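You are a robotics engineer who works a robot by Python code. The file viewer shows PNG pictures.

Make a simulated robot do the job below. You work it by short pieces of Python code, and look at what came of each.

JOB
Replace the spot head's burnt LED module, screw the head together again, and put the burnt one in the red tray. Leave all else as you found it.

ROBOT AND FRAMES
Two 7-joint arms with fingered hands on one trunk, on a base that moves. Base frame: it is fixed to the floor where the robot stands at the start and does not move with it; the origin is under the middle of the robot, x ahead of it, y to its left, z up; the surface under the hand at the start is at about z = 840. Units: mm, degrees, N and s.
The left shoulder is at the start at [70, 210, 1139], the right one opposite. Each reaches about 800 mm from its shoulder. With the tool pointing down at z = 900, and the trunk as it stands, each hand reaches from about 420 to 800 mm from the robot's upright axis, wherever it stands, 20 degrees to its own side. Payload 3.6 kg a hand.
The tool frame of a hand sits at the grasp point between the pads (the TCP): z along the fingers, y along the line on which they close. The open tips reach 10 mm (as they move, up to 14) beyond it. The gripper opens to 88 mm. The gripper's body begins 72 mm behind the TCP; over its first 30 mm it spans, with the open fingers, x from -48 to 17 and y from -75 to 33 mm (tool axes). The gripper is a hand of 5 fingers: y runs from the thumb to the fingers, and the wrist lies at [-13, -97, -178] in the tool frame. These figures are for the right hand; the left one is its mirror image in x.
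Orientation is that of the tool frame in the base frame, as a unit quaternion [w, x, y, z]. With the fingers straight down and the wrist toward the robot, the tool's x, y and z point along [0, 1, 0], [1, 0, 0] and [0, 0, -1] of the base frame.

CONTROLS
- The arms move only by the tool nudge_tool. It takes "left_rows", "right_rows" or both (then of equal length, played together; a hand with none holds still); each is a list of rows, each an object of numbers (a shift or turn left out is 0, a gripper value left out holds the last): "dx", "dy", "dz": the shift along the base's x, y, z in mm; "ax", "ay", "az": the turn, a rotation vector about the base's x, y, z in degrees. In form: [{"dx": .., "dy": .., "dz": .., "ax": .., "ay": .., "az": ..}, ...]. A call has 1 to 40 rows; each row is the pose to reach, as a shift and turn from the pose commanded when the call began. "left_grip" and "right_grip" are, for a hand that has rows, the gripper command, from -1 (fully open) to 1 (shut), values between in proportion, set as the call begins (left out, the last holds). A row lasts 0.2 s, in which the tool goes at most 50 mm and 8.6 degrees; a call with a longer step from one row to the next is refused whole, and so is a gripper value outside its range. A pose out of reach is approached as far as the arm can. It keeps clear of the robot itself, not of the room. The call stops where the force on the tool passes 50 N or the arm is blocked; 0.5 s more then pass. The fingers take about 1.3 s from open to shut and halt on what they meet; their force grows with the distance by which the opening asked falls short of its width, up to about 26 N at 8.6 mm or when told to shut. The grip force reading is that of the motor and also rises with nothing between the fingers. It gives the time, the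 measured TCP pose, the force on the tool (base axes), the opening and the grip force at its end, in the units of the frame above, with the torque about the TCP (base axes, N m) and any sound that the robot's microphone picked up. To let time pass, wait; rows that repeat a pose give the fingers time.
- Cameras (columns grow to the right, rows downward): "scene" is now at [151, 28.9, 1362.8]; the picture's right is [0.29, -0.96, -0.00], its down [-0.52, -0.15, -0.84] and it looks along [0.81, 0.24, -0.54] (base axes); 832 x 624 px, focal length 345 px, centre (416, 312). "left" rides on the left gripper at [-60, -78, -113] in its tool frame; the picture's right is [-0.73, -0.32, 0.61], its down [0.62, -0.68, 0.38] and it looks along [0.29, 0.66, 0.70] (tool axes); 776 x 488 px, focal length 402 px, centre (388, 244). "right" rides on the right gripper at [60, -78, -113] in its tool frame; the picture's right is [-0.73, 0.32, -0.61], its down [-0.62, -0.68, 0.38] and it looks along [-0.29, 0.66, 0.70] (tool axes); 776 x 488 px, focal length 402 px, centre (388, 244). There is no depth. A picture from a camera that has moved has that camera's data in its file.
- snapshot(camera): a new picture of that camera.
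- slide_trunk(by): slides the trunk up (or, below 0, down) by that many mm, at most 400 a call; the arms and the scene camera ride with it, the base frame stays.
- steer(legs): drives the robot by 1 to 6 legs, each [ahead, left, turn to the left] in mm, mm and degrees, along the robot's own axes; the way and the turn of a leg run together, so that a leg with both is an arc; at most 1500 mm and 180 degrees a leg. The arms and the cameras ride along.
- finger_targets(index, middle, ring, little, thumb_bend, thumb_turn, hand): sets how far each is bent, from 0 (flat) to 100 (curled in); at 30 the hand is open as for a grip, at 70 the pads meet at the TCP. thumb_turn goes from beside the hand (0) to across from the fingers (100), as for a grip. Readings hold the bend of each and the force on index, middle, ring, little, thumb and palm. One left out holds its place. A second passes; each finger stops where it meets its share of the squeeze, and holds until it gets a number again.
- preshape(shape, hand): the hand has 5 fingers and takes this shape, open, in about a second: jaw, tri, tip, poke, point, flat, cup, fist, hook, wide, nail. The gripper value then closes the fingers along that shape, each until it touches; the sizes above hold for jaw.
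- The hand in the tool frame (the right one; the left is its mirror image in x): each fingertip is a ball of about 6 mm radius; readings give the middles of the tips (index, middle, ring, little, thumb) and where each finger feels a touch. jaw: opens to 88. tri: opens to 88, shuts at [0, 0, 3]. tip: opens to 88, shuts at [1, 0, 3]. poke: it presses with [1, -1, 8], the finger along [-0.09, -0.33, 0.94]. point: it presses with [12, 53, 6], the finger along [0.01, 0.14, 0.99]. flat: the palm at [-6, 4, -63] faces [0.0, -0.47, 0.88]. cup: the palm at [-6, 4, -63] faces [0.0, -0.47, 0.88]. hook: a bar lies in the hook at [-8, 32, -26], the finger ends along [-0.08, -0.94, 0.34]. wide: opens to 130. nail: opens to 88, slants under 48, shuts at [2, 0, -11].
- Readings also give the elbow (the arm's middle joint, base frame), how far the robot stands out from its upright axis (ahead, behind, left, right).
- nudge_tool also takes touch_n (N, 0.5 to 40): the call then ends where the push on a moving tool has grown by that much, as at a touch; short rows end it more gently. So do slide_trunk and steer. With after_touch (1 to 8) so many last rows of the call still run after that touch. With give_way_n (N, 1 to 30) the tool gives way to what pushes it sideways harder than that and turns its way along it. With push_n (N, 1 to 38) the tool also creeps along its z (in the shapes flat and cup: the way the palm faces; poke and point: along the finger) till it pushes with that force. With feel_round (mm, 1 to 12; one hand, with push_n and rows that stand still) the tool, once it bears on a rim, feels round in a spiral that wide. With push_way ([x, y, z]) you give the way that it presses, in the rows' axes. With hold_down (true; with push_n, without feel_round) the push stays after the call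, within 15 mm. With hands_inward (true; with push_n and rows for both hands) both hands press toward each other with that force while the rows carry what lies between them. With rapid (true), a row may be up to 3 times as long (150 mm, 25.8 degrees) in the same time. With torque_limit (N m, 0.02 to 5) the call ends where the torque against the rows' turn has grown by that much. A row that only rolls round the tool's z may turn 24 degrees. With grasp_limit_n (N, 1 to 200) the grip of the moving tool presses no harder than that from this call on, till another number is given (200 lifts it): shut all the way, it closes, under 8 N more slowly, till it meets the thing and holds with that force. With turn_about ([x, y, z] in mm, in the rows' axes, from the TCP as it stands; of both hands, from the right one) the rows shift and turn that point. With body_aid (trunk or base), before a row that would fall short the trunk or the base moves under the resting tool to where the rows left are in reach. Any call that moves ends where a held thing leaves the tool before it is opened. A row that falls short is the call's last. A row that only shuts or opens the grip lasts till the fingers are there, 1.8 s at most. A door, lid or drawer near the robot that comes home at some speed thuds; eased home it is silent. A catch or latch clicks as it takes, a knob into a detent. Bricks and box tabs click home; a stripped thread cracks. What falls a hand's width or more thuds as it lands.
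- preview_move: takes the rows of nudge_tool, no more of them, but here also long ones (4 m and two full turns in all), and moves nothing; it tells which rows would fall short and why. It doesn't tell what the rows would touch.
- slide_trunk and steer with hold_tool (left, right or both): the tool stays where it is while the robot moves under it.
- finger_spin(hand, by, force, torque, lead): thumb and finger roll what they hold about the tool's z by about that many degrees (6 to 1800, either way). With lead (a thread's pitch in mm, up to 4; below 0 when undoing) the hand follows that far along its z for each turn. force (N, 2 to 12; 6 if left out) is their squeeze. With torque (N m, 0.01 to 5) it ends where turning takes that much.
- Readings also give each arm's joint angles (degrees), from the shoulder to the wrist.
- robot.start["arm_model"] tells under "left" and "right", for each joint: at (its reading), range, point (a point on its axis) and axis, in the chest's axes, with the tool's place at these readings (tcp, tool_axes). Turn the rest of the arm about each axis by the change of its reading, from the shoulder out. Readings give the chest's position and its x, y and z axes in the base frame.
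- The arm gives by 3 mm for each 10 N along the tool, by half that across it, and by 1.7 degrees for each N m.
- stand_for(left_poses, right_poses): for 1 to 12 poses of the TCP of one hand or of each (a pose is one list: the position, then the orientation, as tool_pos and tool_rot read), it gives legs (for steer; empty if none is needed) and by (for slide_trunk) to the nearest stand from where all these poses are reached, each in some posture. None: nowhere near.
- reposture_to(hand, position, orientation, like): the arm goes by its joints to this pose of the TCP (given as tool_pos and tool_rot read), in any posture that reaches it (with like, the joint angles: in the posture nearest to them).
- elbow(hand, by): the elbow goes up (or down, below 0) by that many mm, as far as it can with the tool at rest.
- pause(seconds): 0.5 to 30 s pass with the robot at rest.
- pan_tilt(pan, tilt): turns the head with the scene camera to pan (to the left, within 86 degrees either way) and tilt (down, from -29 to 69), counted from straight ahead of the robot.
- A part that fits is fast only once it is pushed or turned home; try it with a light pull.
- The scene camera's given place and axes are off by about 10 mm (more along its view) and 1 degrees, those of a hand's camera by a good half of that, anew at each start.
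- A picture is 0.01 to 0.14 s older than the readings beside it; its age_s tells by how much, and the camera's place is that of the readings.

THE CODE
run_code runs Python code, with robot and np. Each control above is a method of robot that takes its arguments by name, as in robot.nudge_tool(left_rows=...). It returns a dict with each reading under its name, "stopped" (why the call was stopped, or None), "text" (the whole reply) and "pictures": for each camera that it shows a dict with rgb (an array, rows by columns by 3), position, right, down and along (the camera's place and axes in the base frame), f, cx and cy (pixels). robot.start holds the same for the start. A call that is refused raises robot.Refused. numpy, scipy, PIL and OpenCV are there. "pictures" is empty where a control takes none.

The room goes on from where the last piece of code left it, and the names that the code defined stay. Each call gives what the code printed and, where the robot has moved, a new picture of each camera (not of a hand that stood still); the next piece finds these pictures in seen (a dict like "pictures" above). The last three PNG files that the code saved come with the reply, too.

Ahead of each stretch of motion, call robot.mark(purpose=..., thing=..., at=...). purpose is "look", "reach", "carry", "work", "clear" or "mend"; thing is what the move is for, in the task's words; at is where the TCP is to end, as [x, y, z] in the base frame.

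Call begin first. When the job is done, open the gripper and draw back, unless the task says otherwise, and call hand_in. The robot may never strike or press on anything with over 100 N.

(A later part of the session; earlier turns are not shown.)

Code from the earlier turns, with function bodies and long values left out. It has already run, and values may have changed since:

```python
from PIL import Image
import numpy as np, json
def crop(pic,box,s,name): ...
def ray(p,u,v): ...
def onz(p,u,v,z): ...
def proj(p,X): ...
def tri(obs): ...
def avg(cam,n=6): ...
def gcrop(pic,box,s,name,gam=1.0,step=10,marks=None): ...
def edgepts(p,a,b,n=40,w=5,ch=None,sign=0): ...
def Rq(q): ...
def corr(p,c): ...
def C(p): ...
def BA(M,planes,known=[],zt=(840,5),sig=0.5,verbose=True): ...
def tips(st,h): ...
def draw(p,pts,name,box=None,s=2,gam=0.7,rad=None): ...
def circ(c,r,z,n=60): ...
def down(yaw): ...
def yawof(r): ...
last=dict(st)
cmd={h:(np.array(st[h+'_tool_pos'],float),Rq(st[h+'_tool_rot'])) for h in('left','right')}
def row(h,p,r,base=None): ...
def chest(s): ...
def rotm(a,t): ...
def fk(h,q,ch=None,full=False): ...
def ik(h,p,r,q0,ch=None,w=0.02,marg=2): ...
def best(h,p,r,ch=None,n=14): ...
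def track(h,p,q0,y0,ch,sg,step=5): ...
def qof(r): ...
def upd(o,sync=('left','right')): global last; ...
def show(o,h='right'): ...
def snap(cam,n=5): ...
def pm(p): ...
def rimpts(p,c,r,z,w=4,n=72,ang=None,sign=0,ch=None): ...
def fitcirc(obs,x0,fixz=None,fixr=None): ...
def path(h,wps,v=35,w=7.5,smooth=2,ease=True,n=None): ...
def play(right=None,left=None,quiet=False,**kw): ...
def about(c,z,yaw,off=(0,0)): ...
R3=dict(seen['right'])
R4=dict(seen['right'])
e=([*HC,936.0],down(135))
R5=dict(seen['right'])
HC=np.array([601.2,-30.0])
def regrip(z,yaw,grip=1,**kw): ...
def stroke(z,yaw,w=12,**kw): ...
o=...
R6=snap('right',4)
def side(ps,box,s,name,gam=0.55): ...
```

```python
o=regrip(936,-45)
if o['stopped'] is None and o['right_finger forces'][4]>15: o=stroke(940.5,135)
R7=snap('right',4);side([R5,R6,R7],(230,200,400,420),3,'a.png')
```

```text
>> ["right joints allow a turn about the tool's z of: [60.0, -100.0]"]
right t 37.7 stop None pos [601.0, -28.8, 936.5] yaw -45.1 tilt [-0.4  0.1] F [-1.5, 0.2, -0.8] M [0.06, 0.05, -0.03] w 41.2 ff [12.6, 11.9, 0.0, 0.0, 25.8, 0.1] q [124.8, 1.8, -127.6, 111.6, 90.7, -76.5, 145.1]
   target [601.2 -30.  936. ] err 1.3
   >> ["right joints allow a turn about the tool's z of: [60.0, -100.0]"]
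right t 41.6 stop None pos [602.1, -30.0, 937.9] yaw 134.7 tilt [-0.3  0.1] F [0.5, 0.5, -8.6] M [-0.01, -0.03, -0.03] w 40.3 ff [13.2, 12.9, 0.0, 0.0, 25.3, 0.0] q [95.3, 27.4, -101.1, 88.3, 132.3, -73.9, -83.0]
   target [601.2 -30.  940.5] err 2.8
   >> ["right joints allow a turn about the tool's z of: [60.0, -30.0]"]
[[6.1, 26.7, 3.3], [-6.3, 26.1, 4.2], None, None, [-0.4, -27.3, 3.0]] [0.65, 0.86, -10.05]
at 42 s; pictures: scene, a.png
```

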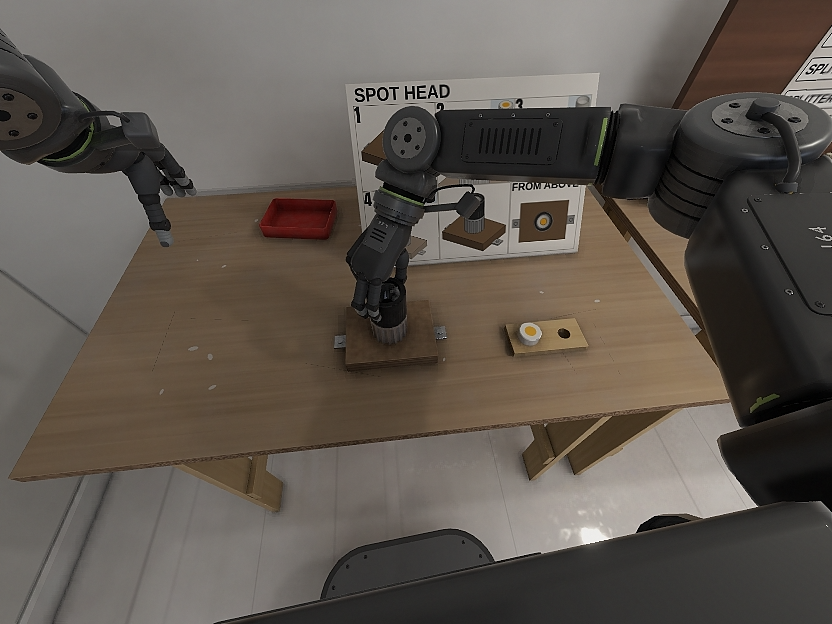

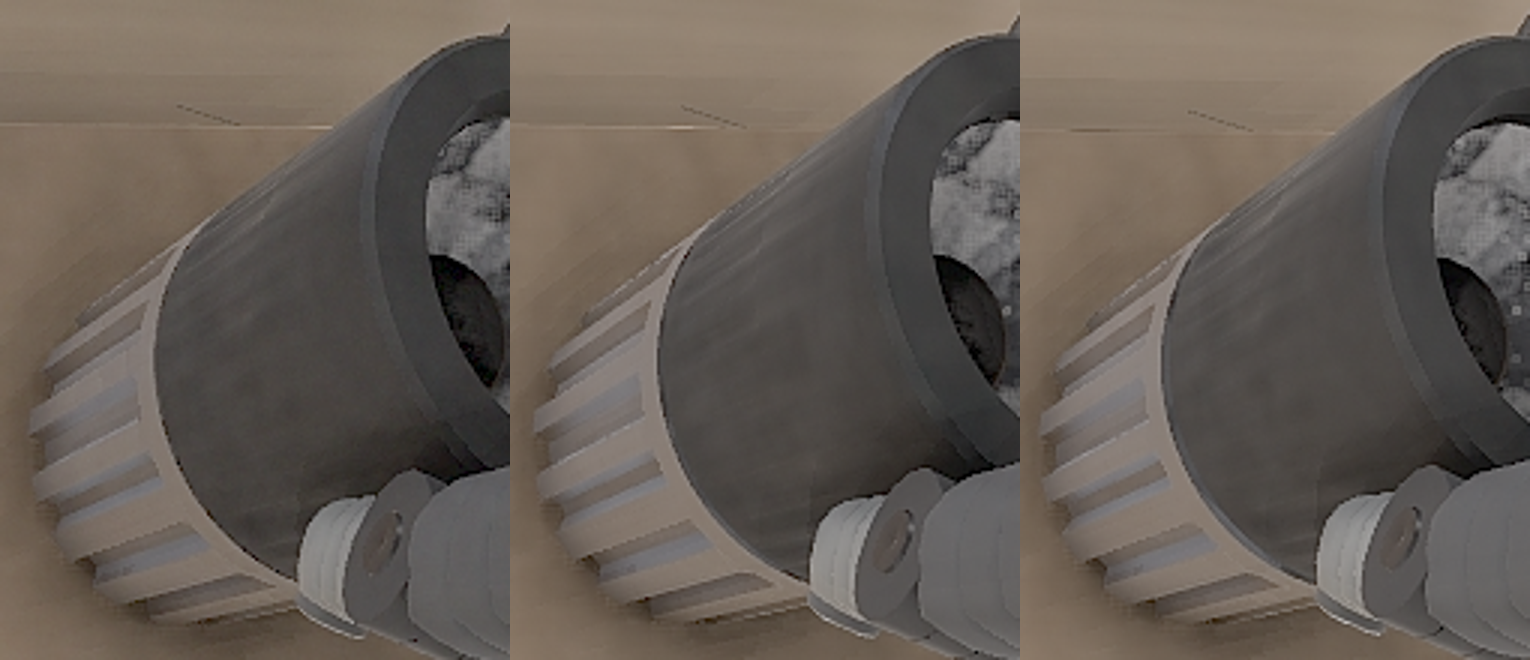

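```python
o=regrip(937,-45)
if o['stopped'] is None and o['right_finger forces'][4]>15: o=stroke(o['right_tool_pos'][2]+3.8,135)
R8=snap('right',4);side([R6,R7,R8],(230,200,400,420),3,'a.png')
```

```text
>> ["right joints allow a turn about the tool's z of: [60.0, -100.0]"]
right t 49.7 stop None pos [600.7, -31.2, 936.9] yaw -45.0 tilt [-0.1  0.1] F [-1.6, 0.1, -0.3] M [-0.02, 0.01, -0.05] w 41.5 ff [12.4, 12.8, 0.0, 0.0, 25.8, 0.0] q [125.7, 1.4, -128.2, 111.8, 91.1, -75.8, 144.9]
   target [601.2 -30.  937. ] err 1.3
   >> ["right joints allow a turn about the tool's z of: [60.0, -100.0]"]
right t 53.6 stop None pos [601.4, -30.3, 938.7] yaw 134.8 tilt [0. 0.] F [-2.5, 2.5, -6.0] M [0.06, 0.0, -0.04] w 40.8 ff [13.9, 14.1, 0.1, 0.0, 23.8, 0.0] q [95.8, 27.2, -101.7, 88.1, 132.6, -73.8, -83.5]
   target [601.2 -30.  940.7] err 2.0
   >> ["right joints allow a turn about the tool's z of: [60.0, -30.0]"]
[[7.4, 27.2, 2.3], [-8.2, 26.5, 2.9], None, None, [0.8, -26.8, 2.3]] [-3.0, 1.43, -5.68]
at 54 s; pictures: scene, a.png
```

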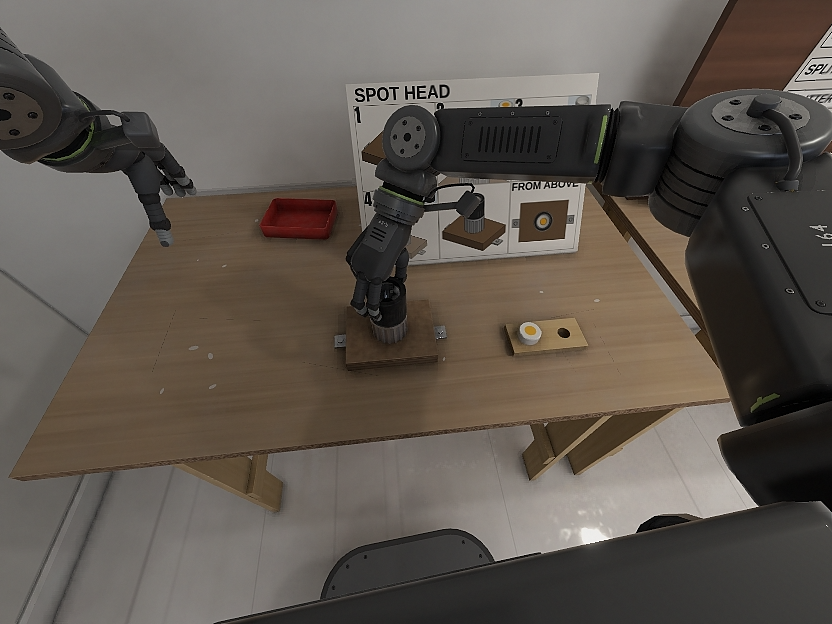

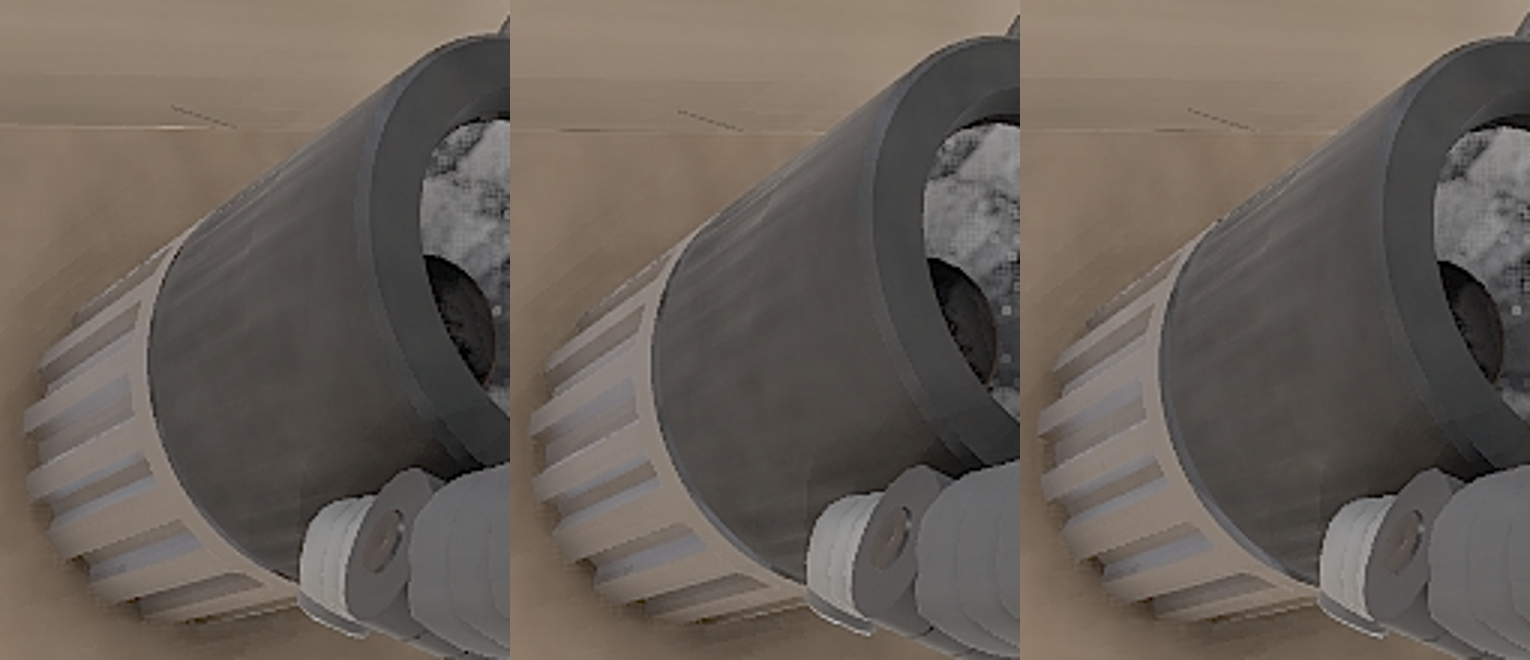

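```python
nh=4;pics=[R8]
for zg in(938,939):
    o=regrip(zg,-45)
    if o['stopped'] is not None or o['right_finger forces'][4]<15: break
    o=stroke(o['right_tool_pos'][2]+4.0,135);nh+=1
    pics.append(snap('right',4))
    if o['stopped'] is not None or o['right_mean force'][2]>-2.6: break
print(nh);side(pics,(230,200,400,420),3,'a.png')
```

```text
>> ["right joints allow a turn about the tool's z of: [60.0, -100.0]"]
right t 61.4 stop None pos [602.1, -29.9, 938.3] yaw -44.7 tilt [-0.3  0. ] F [-0.4, -0.2, -0.5] M [0.02, 0.01, 0.03] w 52.3 ff [2.6, 1.7, 0.1, 0.0, 4.2, 0.1] q [126.0, 1.3, -128.4, 111.6, 91.5, -75.4, 144.5]
   target [601.2 -30.  938. ] err 1.0
   >> ["right joints allow a turn about the tool's z of: [60.0, -100.0]"]
4
at 61 s; pictures: scene, right, a.png
```

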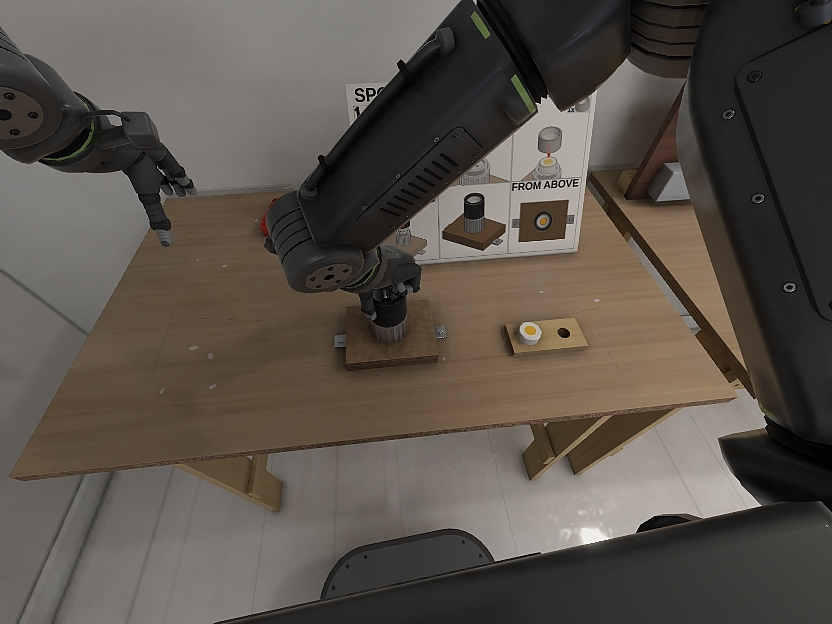

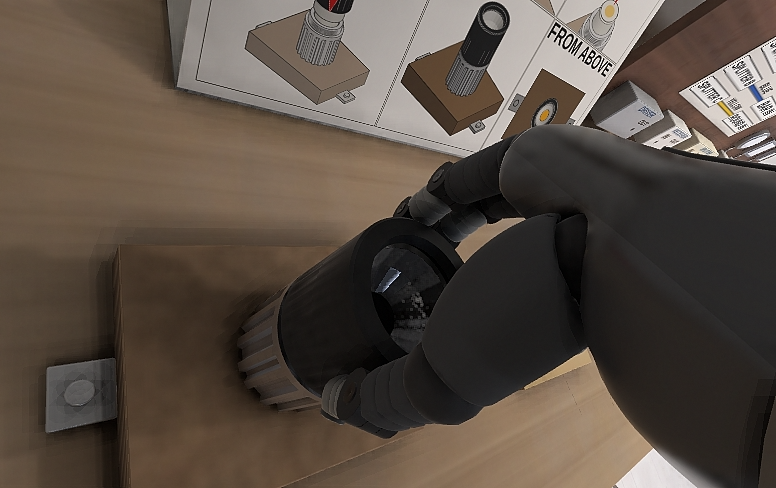

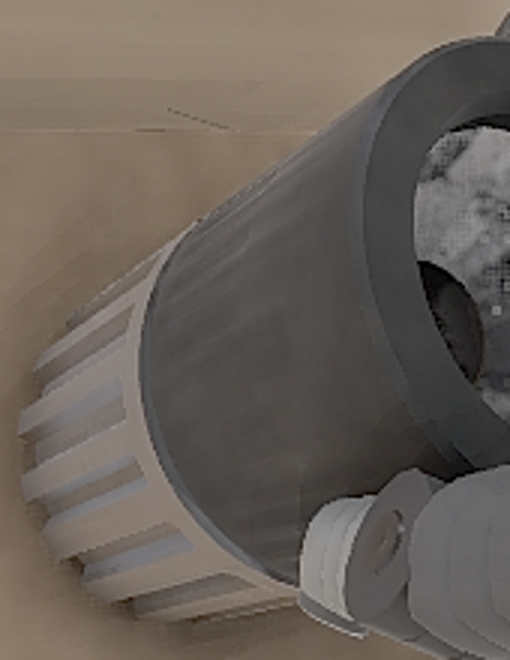

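```python
def regrip(z,yaw,grip=1,**kw):
    c=cmd['right'];y0=yawof(c[1])
    e=([*HC,z],down(yaw))
    o=play(right=[(np.array(c[0]),c[1])]*2+path('right',[([*HC,z],down((y0+yaw)/2)),e],w=14,smooth=2),right_grip=-0.65,quiet=True)
    if o['stopped']: show(o);return o
    o=play(right=[e]*5,right_grip=grip,**kw);return o
o=robot.snapshot(camera='right');print(o.get('right_finger forces'))
if (o.get('right_finger forces') or [0]*6)[4]<15: o=play(right=[cmd['right']]*2,right_grip=1)
if o['right_finger forces'][4]>15:
    o=stroke(942.3,135);nh+=1
    R9=snap('right',4);side([R7,R8,R9],(230,200,400,420),3,'a.png')
```

```text
None
right t 62.2 stop None pos [601.6, -29.8, 938.1] yaw -44.7 tilt [-0.3  0. ] F [-1.4, -1.7, 0.7] M [-0.03, -0.02, -0.04] w 41.3 ff [13.6, 12.1, 0.1, 0.0, 25.7, 0.1] q [126.0, 1.2, -128.4, 111.6, 91.5, -75.4, 144.6]
   target [601.2 -30.  938. ] err 0.5
   >> ["right joints allow a turn about the tool's z of: [60.0, -100.0]"]
right t 66.1 stop None pos [601.9, -29.7, 939.2] yaw 134.9 tilt [0.4 0.5] F [-6.7, 2.2, -6.1] M [0.02, 0.0, -0.04] w 40.8 ff [15.4, 14.1, 0.0, 0.1, 23.0, 0.1] q [95.8, 27.3, -101.7, 88.1, 132.7, -73.7, -83.9]
   target [601.2 -30.  942.3] err 3.2
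   >> ["right joints allow a turn about the tool's z of: [60.0, -30.0]"]
[[7.4, 26.4, 3.3], [-6.5, 26.8, 3.4], None, None, [1.0, -27.2, 3.1]] [-5.28, 2.22, -5.6]
at 66 s; pictures: scene, right, a.png
```

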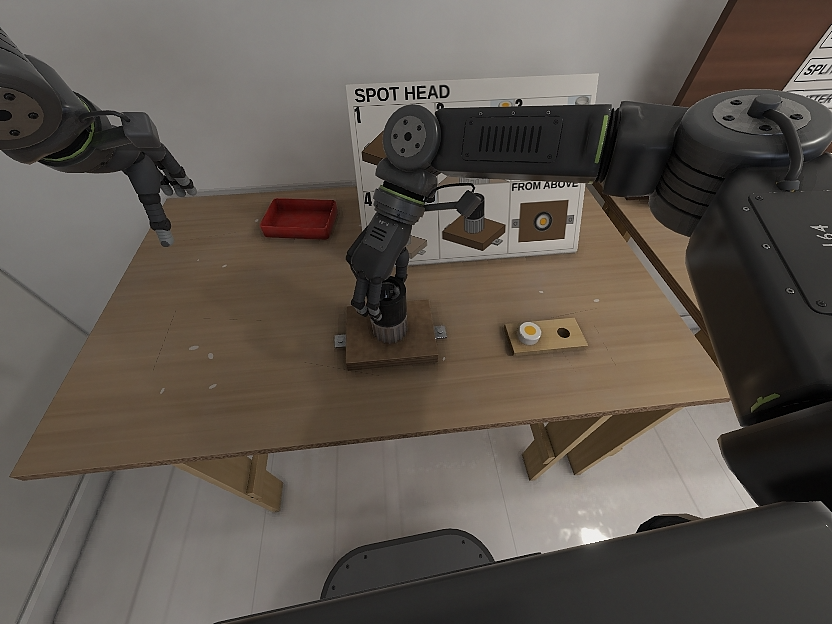

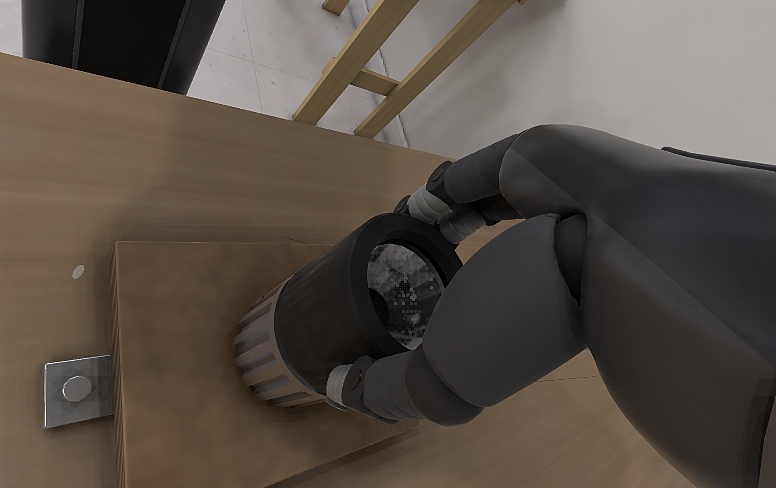

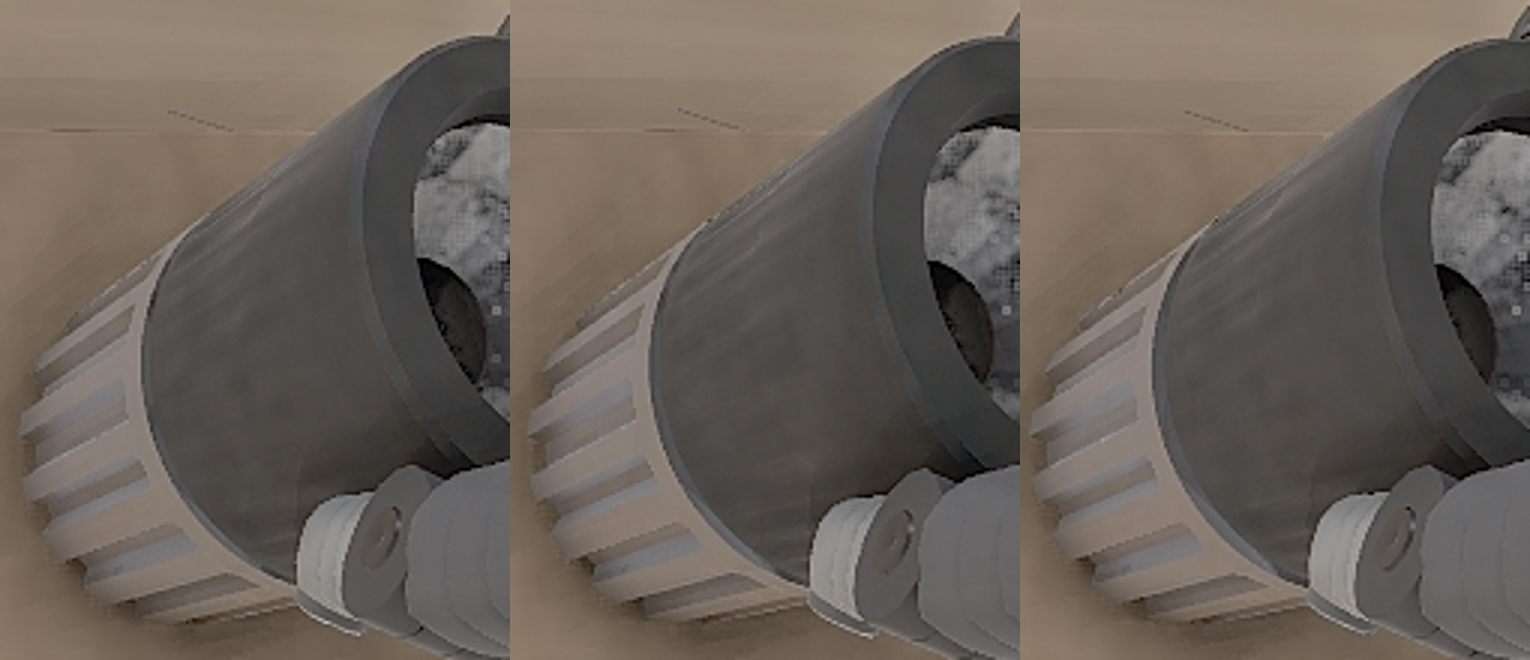

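```python
HC=np.array([600.7,-29.9]);pics=[R9]
for zg in(938.5,939.3):
    o=regrip(zg,-45)
    if o['stopped'] is not None or o['right_finger forces'][4]<12: break
    o=stroke(o['right_tool_pos'][2]+4.0,135);nh+=1
    pics.append(snap('right',4))
    if o['stopped'] is not None or o['right_mean force'][2]>-2.6: break
print(nh);side(pics,(230,200,400,420),3,'a.png')
```

```text
>> ["right joints allow a turn about the tool's z of: [60.0, -100.0]"]
right t 73.8 stop None pos [600.7, -30.6, 938.5] yaw -45.2 tilt [0. 0.] F [-0.6, -1.2, 0.9] M [0.0, 0.01, 0.0] w 40.9 ff [11.8, 13.8, 0.1, 0.0, 25.7, 0.0] q [126.5, 0.8, -128.8, 111.8, 91.9, -75.1, 145.1]
   target [600.7 -29.9 938.5] err 0.7
   >> ["right joints allow a turn about the tool's z of: [60.0, -100.0]"]
right t 77.7 stop None pos [602.6, -29.8, 940.5] yaw 134.9 tilt [0.2 0.3] F [-2.5, 5.6, -4.1] M [0.06, 0.05, -0.04] w 40.4 ff [14.6, 15.7, 0.0, 0.0, 24.0, 0.0] q [95.0, 27.4, -100.4, 88.1, 131.7, -74.4, -83.2]
   target [600.7 -29.9 942.5] err 2.8
   >> ["right joints allow a turn about the tool's z of: [60.0, -30.0]"]
[[8.3, 28.0, 3.7], [-5.4, 27.9, 3.5], None, None, [-0.1, -26.5, 1.9]] [-2.54, 4.94, -3.8]
   >> ["right joints allow a turn about the tool's z of: [60.0, -100.0]"]
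right t 85.1 stop None pos [601.5, -29.4, 939.5] yaw -45.0 tilt [-0.1 -0. ] F [0.4, -0.5, -1.2] M [-0.02, -0.04, 0.04] w 41.4 ff [12.7, 12.7, 0.0, 0.0, 25.8, 0.1] q [127.0, 0.3, -129.3, 111.6, 92.4, -74.1, 144.6]
   target [600.7 -29.9 939.3] err 1.0
   >> ["right joints allow a turn about the tool's z of: [60.0, -100.0]"]
right t 89.9 stop None pos [600.5, -30.5, 944.4] yaw 135.0 tilt [-0.1 -0.3] F [-0.3, 0.7, -1.2] M [0.0, -0.01, 0.0] w 40.6 ff [12.7, 12.9, 0.0, 0.0, 25.6, 0.0] q [95.9, 27.1, -101.6, 88.1, 132.7, -74.1, -83.3]
   target [600.7 -29.9 943.5] err 1.1
   >> ["right joints allow a turn about the tool's z of: [60.0, -30.0]"]
[[8.0, 27.3, 3.2], [-6.8, 25.5, 3.7], None, None, [-0.1, -28.5, 2.1]] [0.41, 0.17, -0.08]
7
at 90 s; pictures: scene, right, a.png
```

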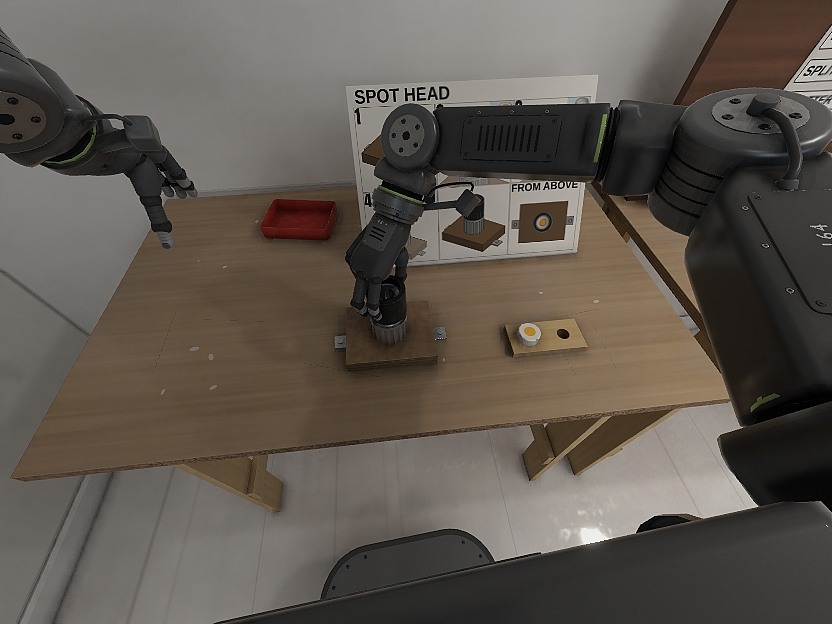

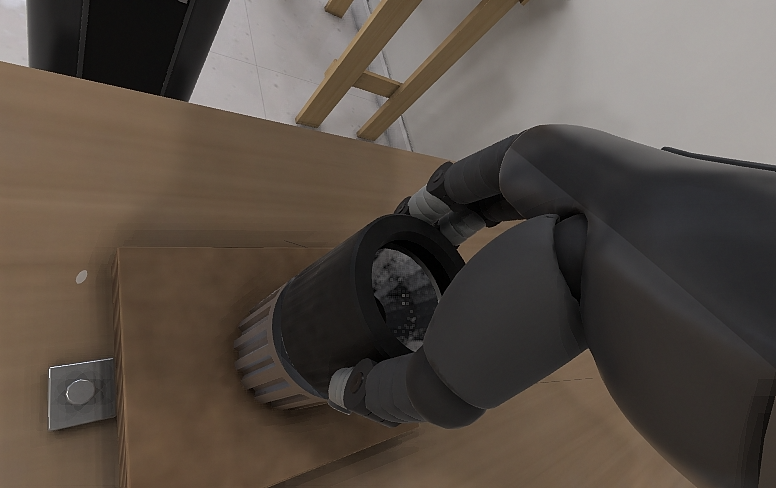

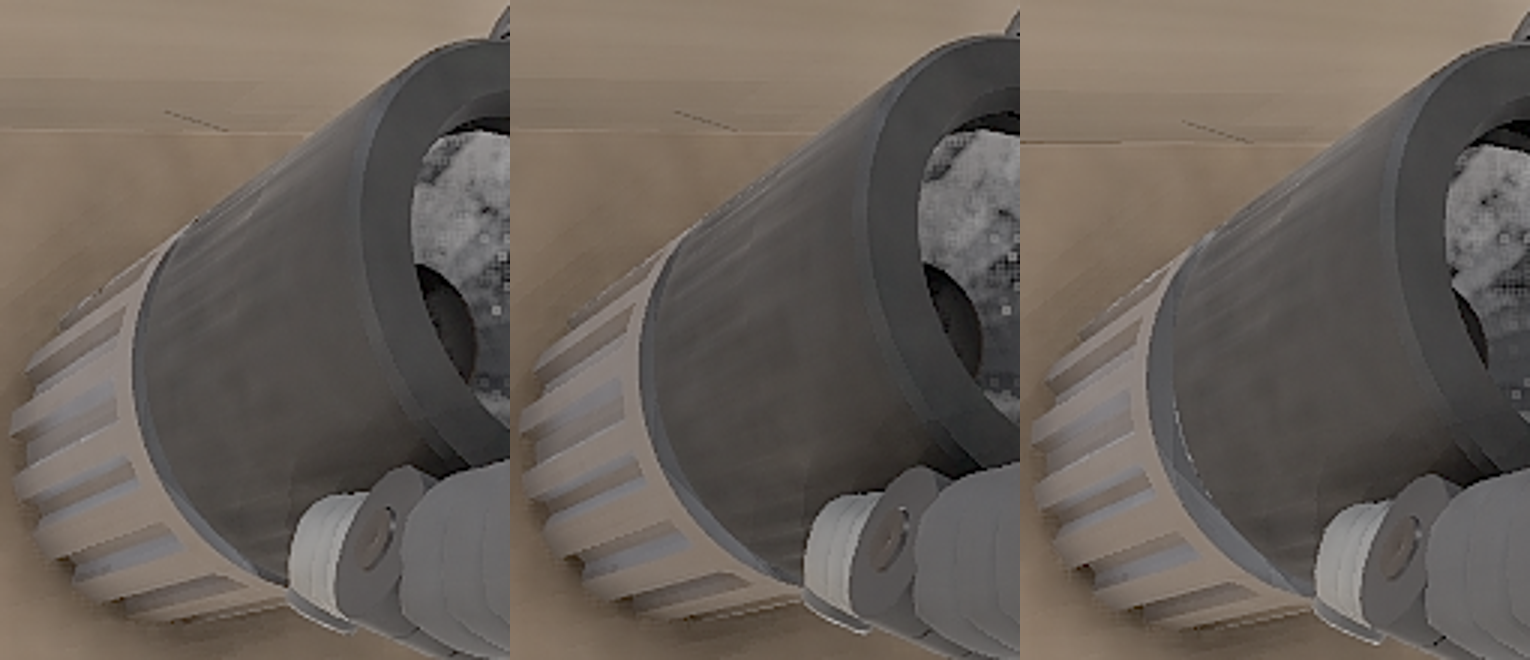

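```python
RB=pics[-1]
PB=np.array([662.,-180.]);YB=60
print(robot.preview_move(right_rows=[row('right',[*HC,1005],down(135)),row('right',[*PB,990],down(YB)),row('right',[*PB,865],down(YB))])['text'])
robot.mark(purpose='carry',thing="the spot head's bezel",at=[*PB,869])
o=play(right=path('right',[([*HC,1000],down(135))],v=9,smooth=1))
```

```text
every row is in reach
right fingertips at the last pose, as now bent (base frame): [[670.0, -151.0, 862.0], [684.0, -159.0, 862.0], [679.0, -194.0, 920.0], [687.0, -200.0, 924.0], [647.0, -207.0, 863.0]]
right t 92.0 stop None pos [601.0, -30.2, 1000.7] yaw 135.0 tilt [-0.2 -0.2] F [-0.3, -0.7, -1.8] M [0.01, 0.05, -0.03] w 40.4 ff [12.9, 13.8, 0.0, 0.0, 25.6, 0.0] q [104.0, 26.8, -102.5, 87.6, 139.4, -77.5, -82.2]
   target [ 600.7  -29.9 1000. ] err 0.8
   >> ["right joints allow a turn about the tool's z of: [80.0, -20.0]"]
at 92 s; pictures: scene, right
```

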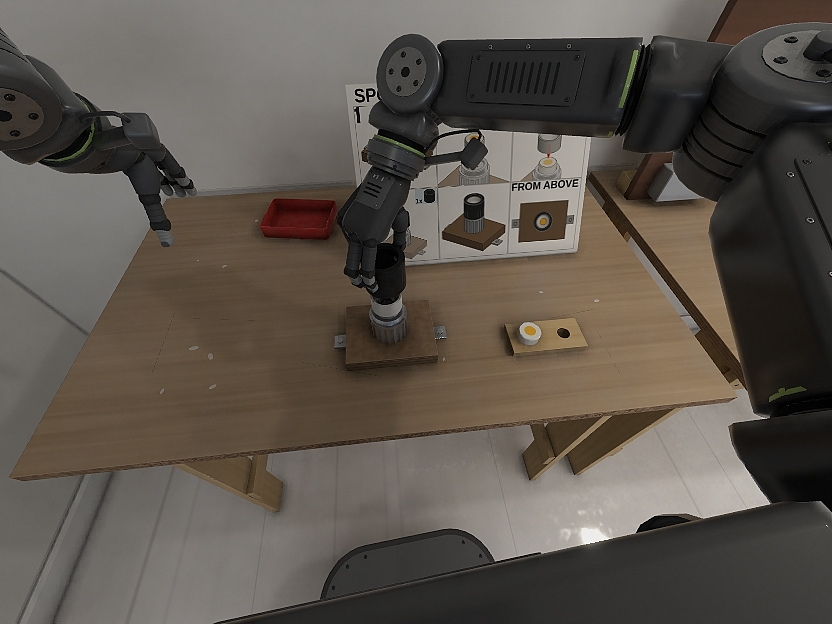

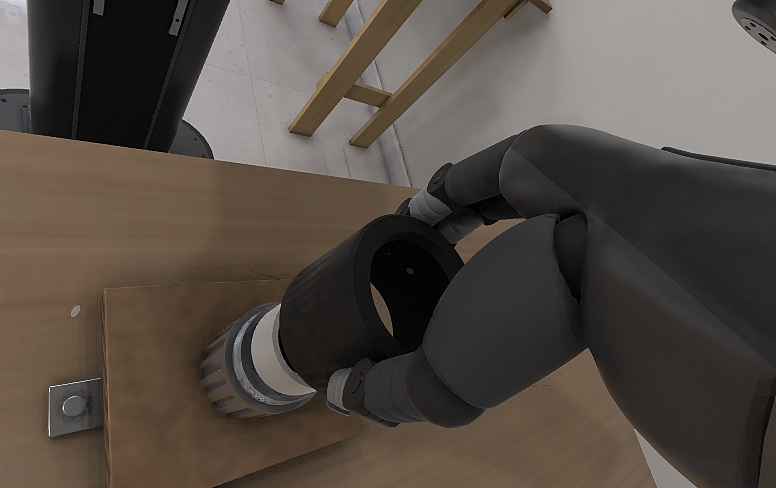

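```python
RB2=snap('right',4)
o=play(right=path('right',[([640,-130,998],down(85)),([*PB,950],down(YB)),([*PB,877],down(YB))],v=32,w=8))
o=play(right=path('right',[([*PB,862],down(YB))],v=2,ease=False),touch_n=3)
```

```text
right t 95.3 stop None pos [662.5, -181.8, 877.6] yaw 59.7 tilt [0. 0.] F [0.1, 0.8, -1.1] M [0.0, -0.01, 0.01] w 40.3 ff [13.0, 13.5, 0.0, 0.1, 25.8, 0.2] q [105.5, 54.0, -125.5, 104.3, 109.5, -30.3, -24.5]
   target [ 662. -180.  877.] err 2.0
   >> ["right joints allow a turn about the tool's z of: [0.0, -80.0]"]
right t 97.5 stop stopped in row 8 (right hand): the force on the tool changed by as much as was asked; the commanded pose now lies on the row's line, as far along as the tool got pos [663.2, -179.9, 866.0] yaw 59.7 tilt [0.2 0.2] F [-0.3, -0.3, 0.5] M [0.02, -0.02, 0.01] w 40.4 ff [12.7, 13.5, 0.0, 0.0, 25.6, 0.0] q [103.8, 53.7, -125.3, 103.6, 108.9, -29.3, -24.8]
   target [ 662. -180.  862.] err 4.2
   >> ["right joints allow a turn about the tool's z of: [0.0, -80.0]", "stopped in row 8 (right hand): the force on the tool changed by as much as was asked; the commanded pose now lies on the row's line, as far along as the tool got"]
at 97 s; pictures: scene, right
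```

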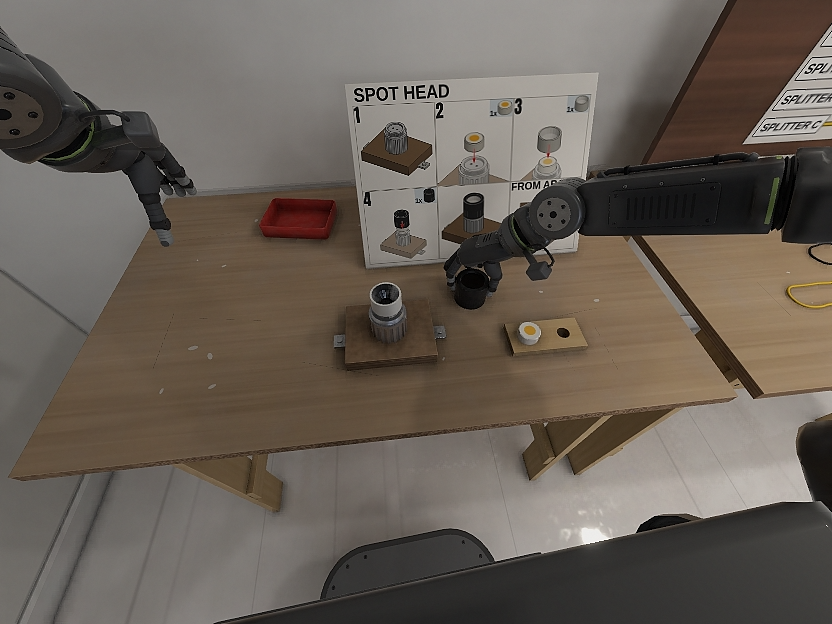

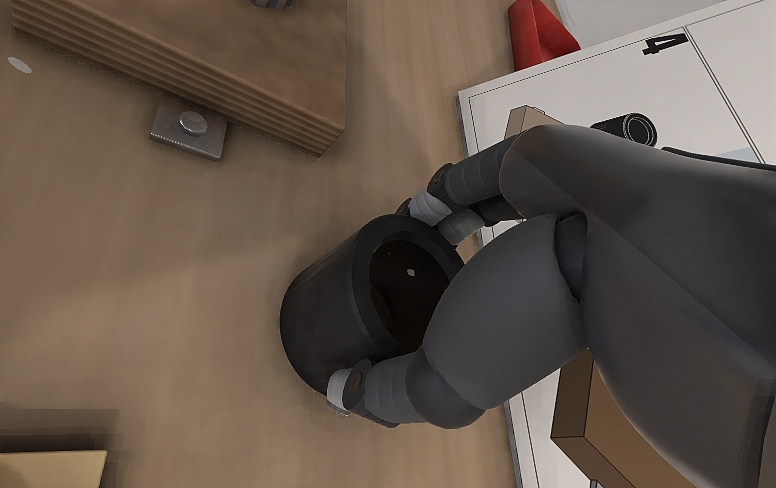

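```python
BEZ=(np.array(last['right_tool_pos']),Rq(last['right_tool_rot']))
S2=snap('scene',8);RB3=snap('right',3)
H0=np.array([601.0,-30.1])
draw(S2,np.vstack([circ(H0,22,948),circ(H0,22,922),circ(H0,28,906)]),'a.png',(360,275,420,350),12,0.7)
draw(RB2,np.vstack([circ(H0,22,948),circ(H0,22,922),circ(H0,28,906)]),'b.png',(190,280,340,430),7,0.6)
gcrop(RB3,(0,20,380,200),3.5,'c.png',0.7,20,pm(RB3))
```

```text
at 97 s; pictures: a.png, b.png, c.png
```

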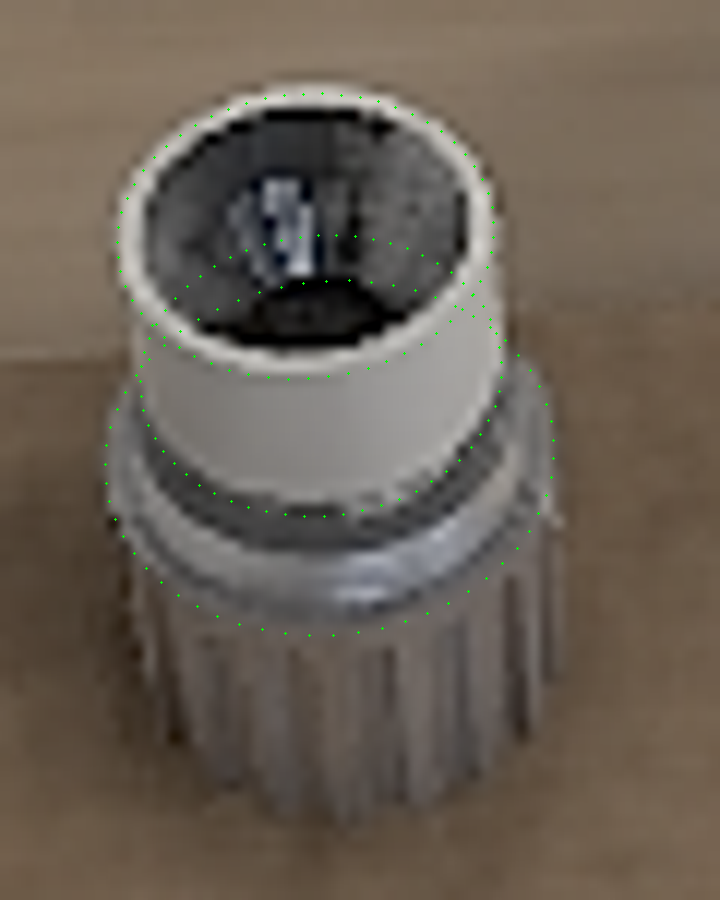

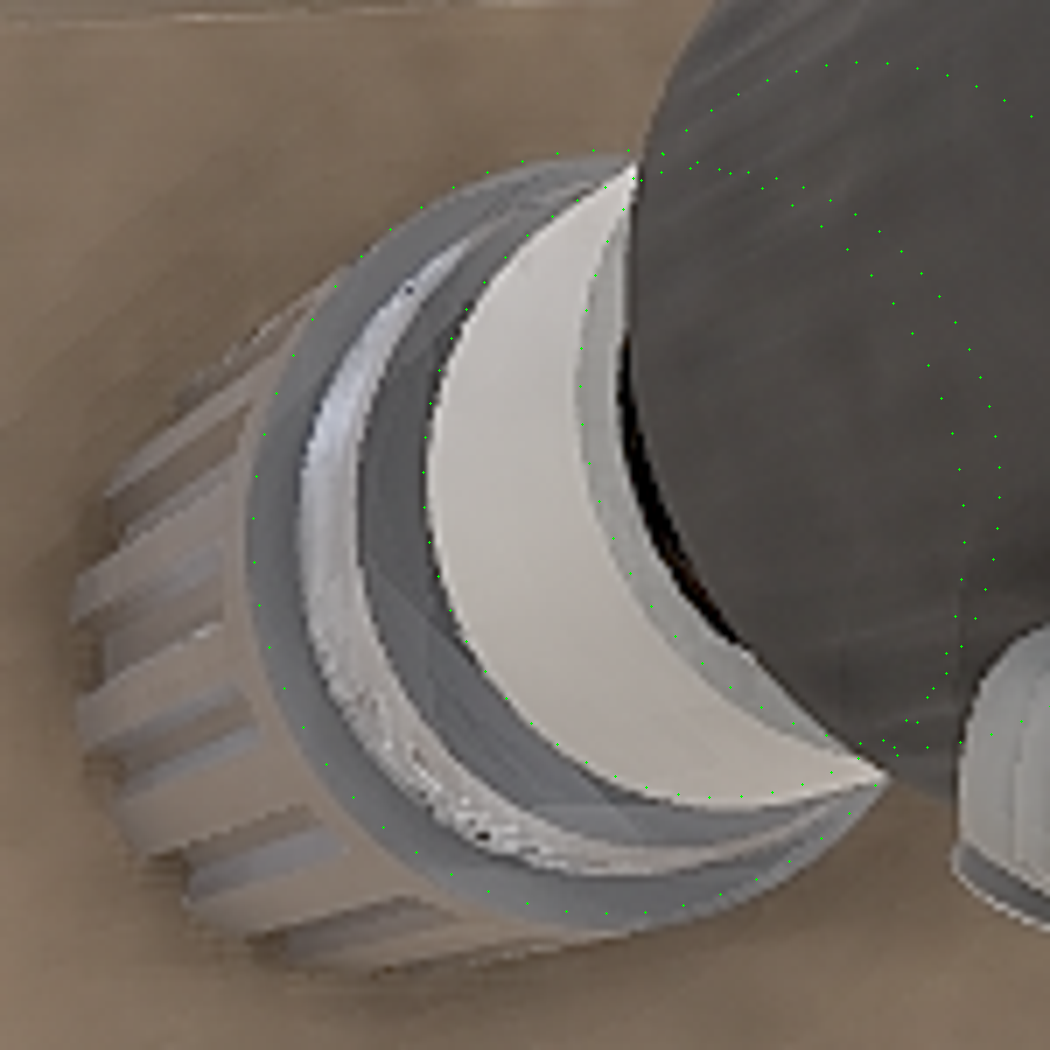

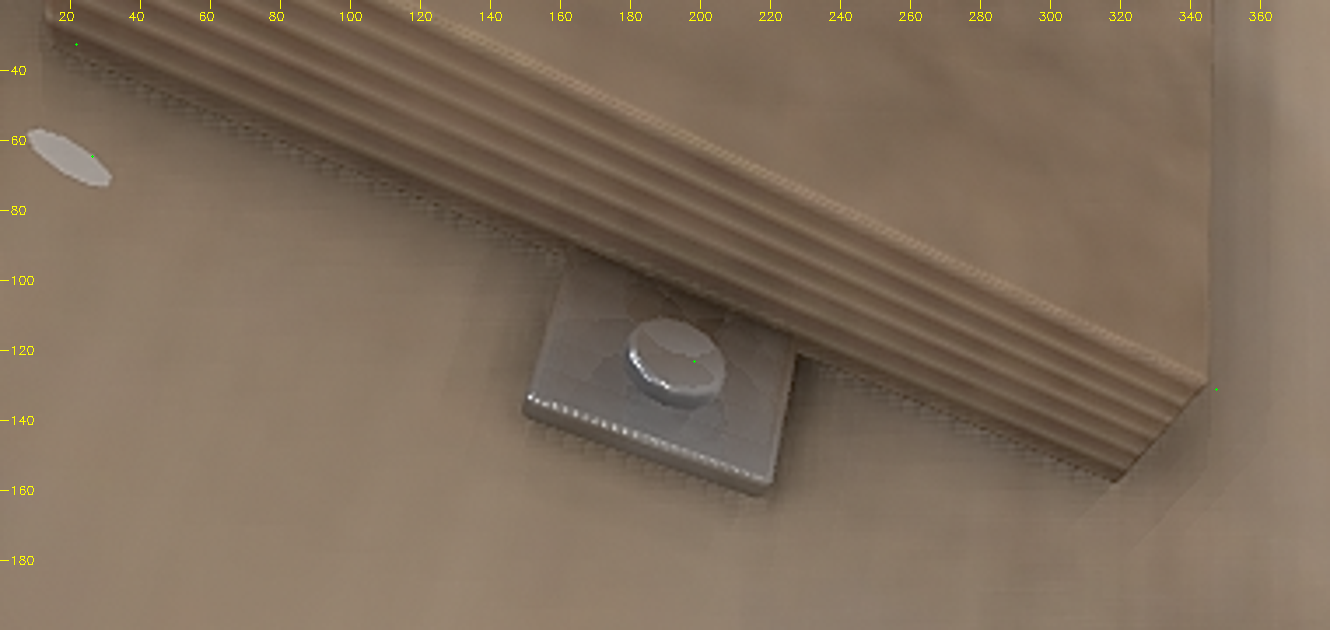

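```python
gcrop(RB2,(30,270,190,450),5,'a.png',0.7,10,pm(RB2))
gcrop(RB,(30,230,190,450),4,'b.png',0.7,10,pm(RB))
gcrop(R4,(40,170,280,380),4,'c.png',0.7,20,pm(R4))
```

```text
at 97 s; pictures: a.png, b.png, c.png
```

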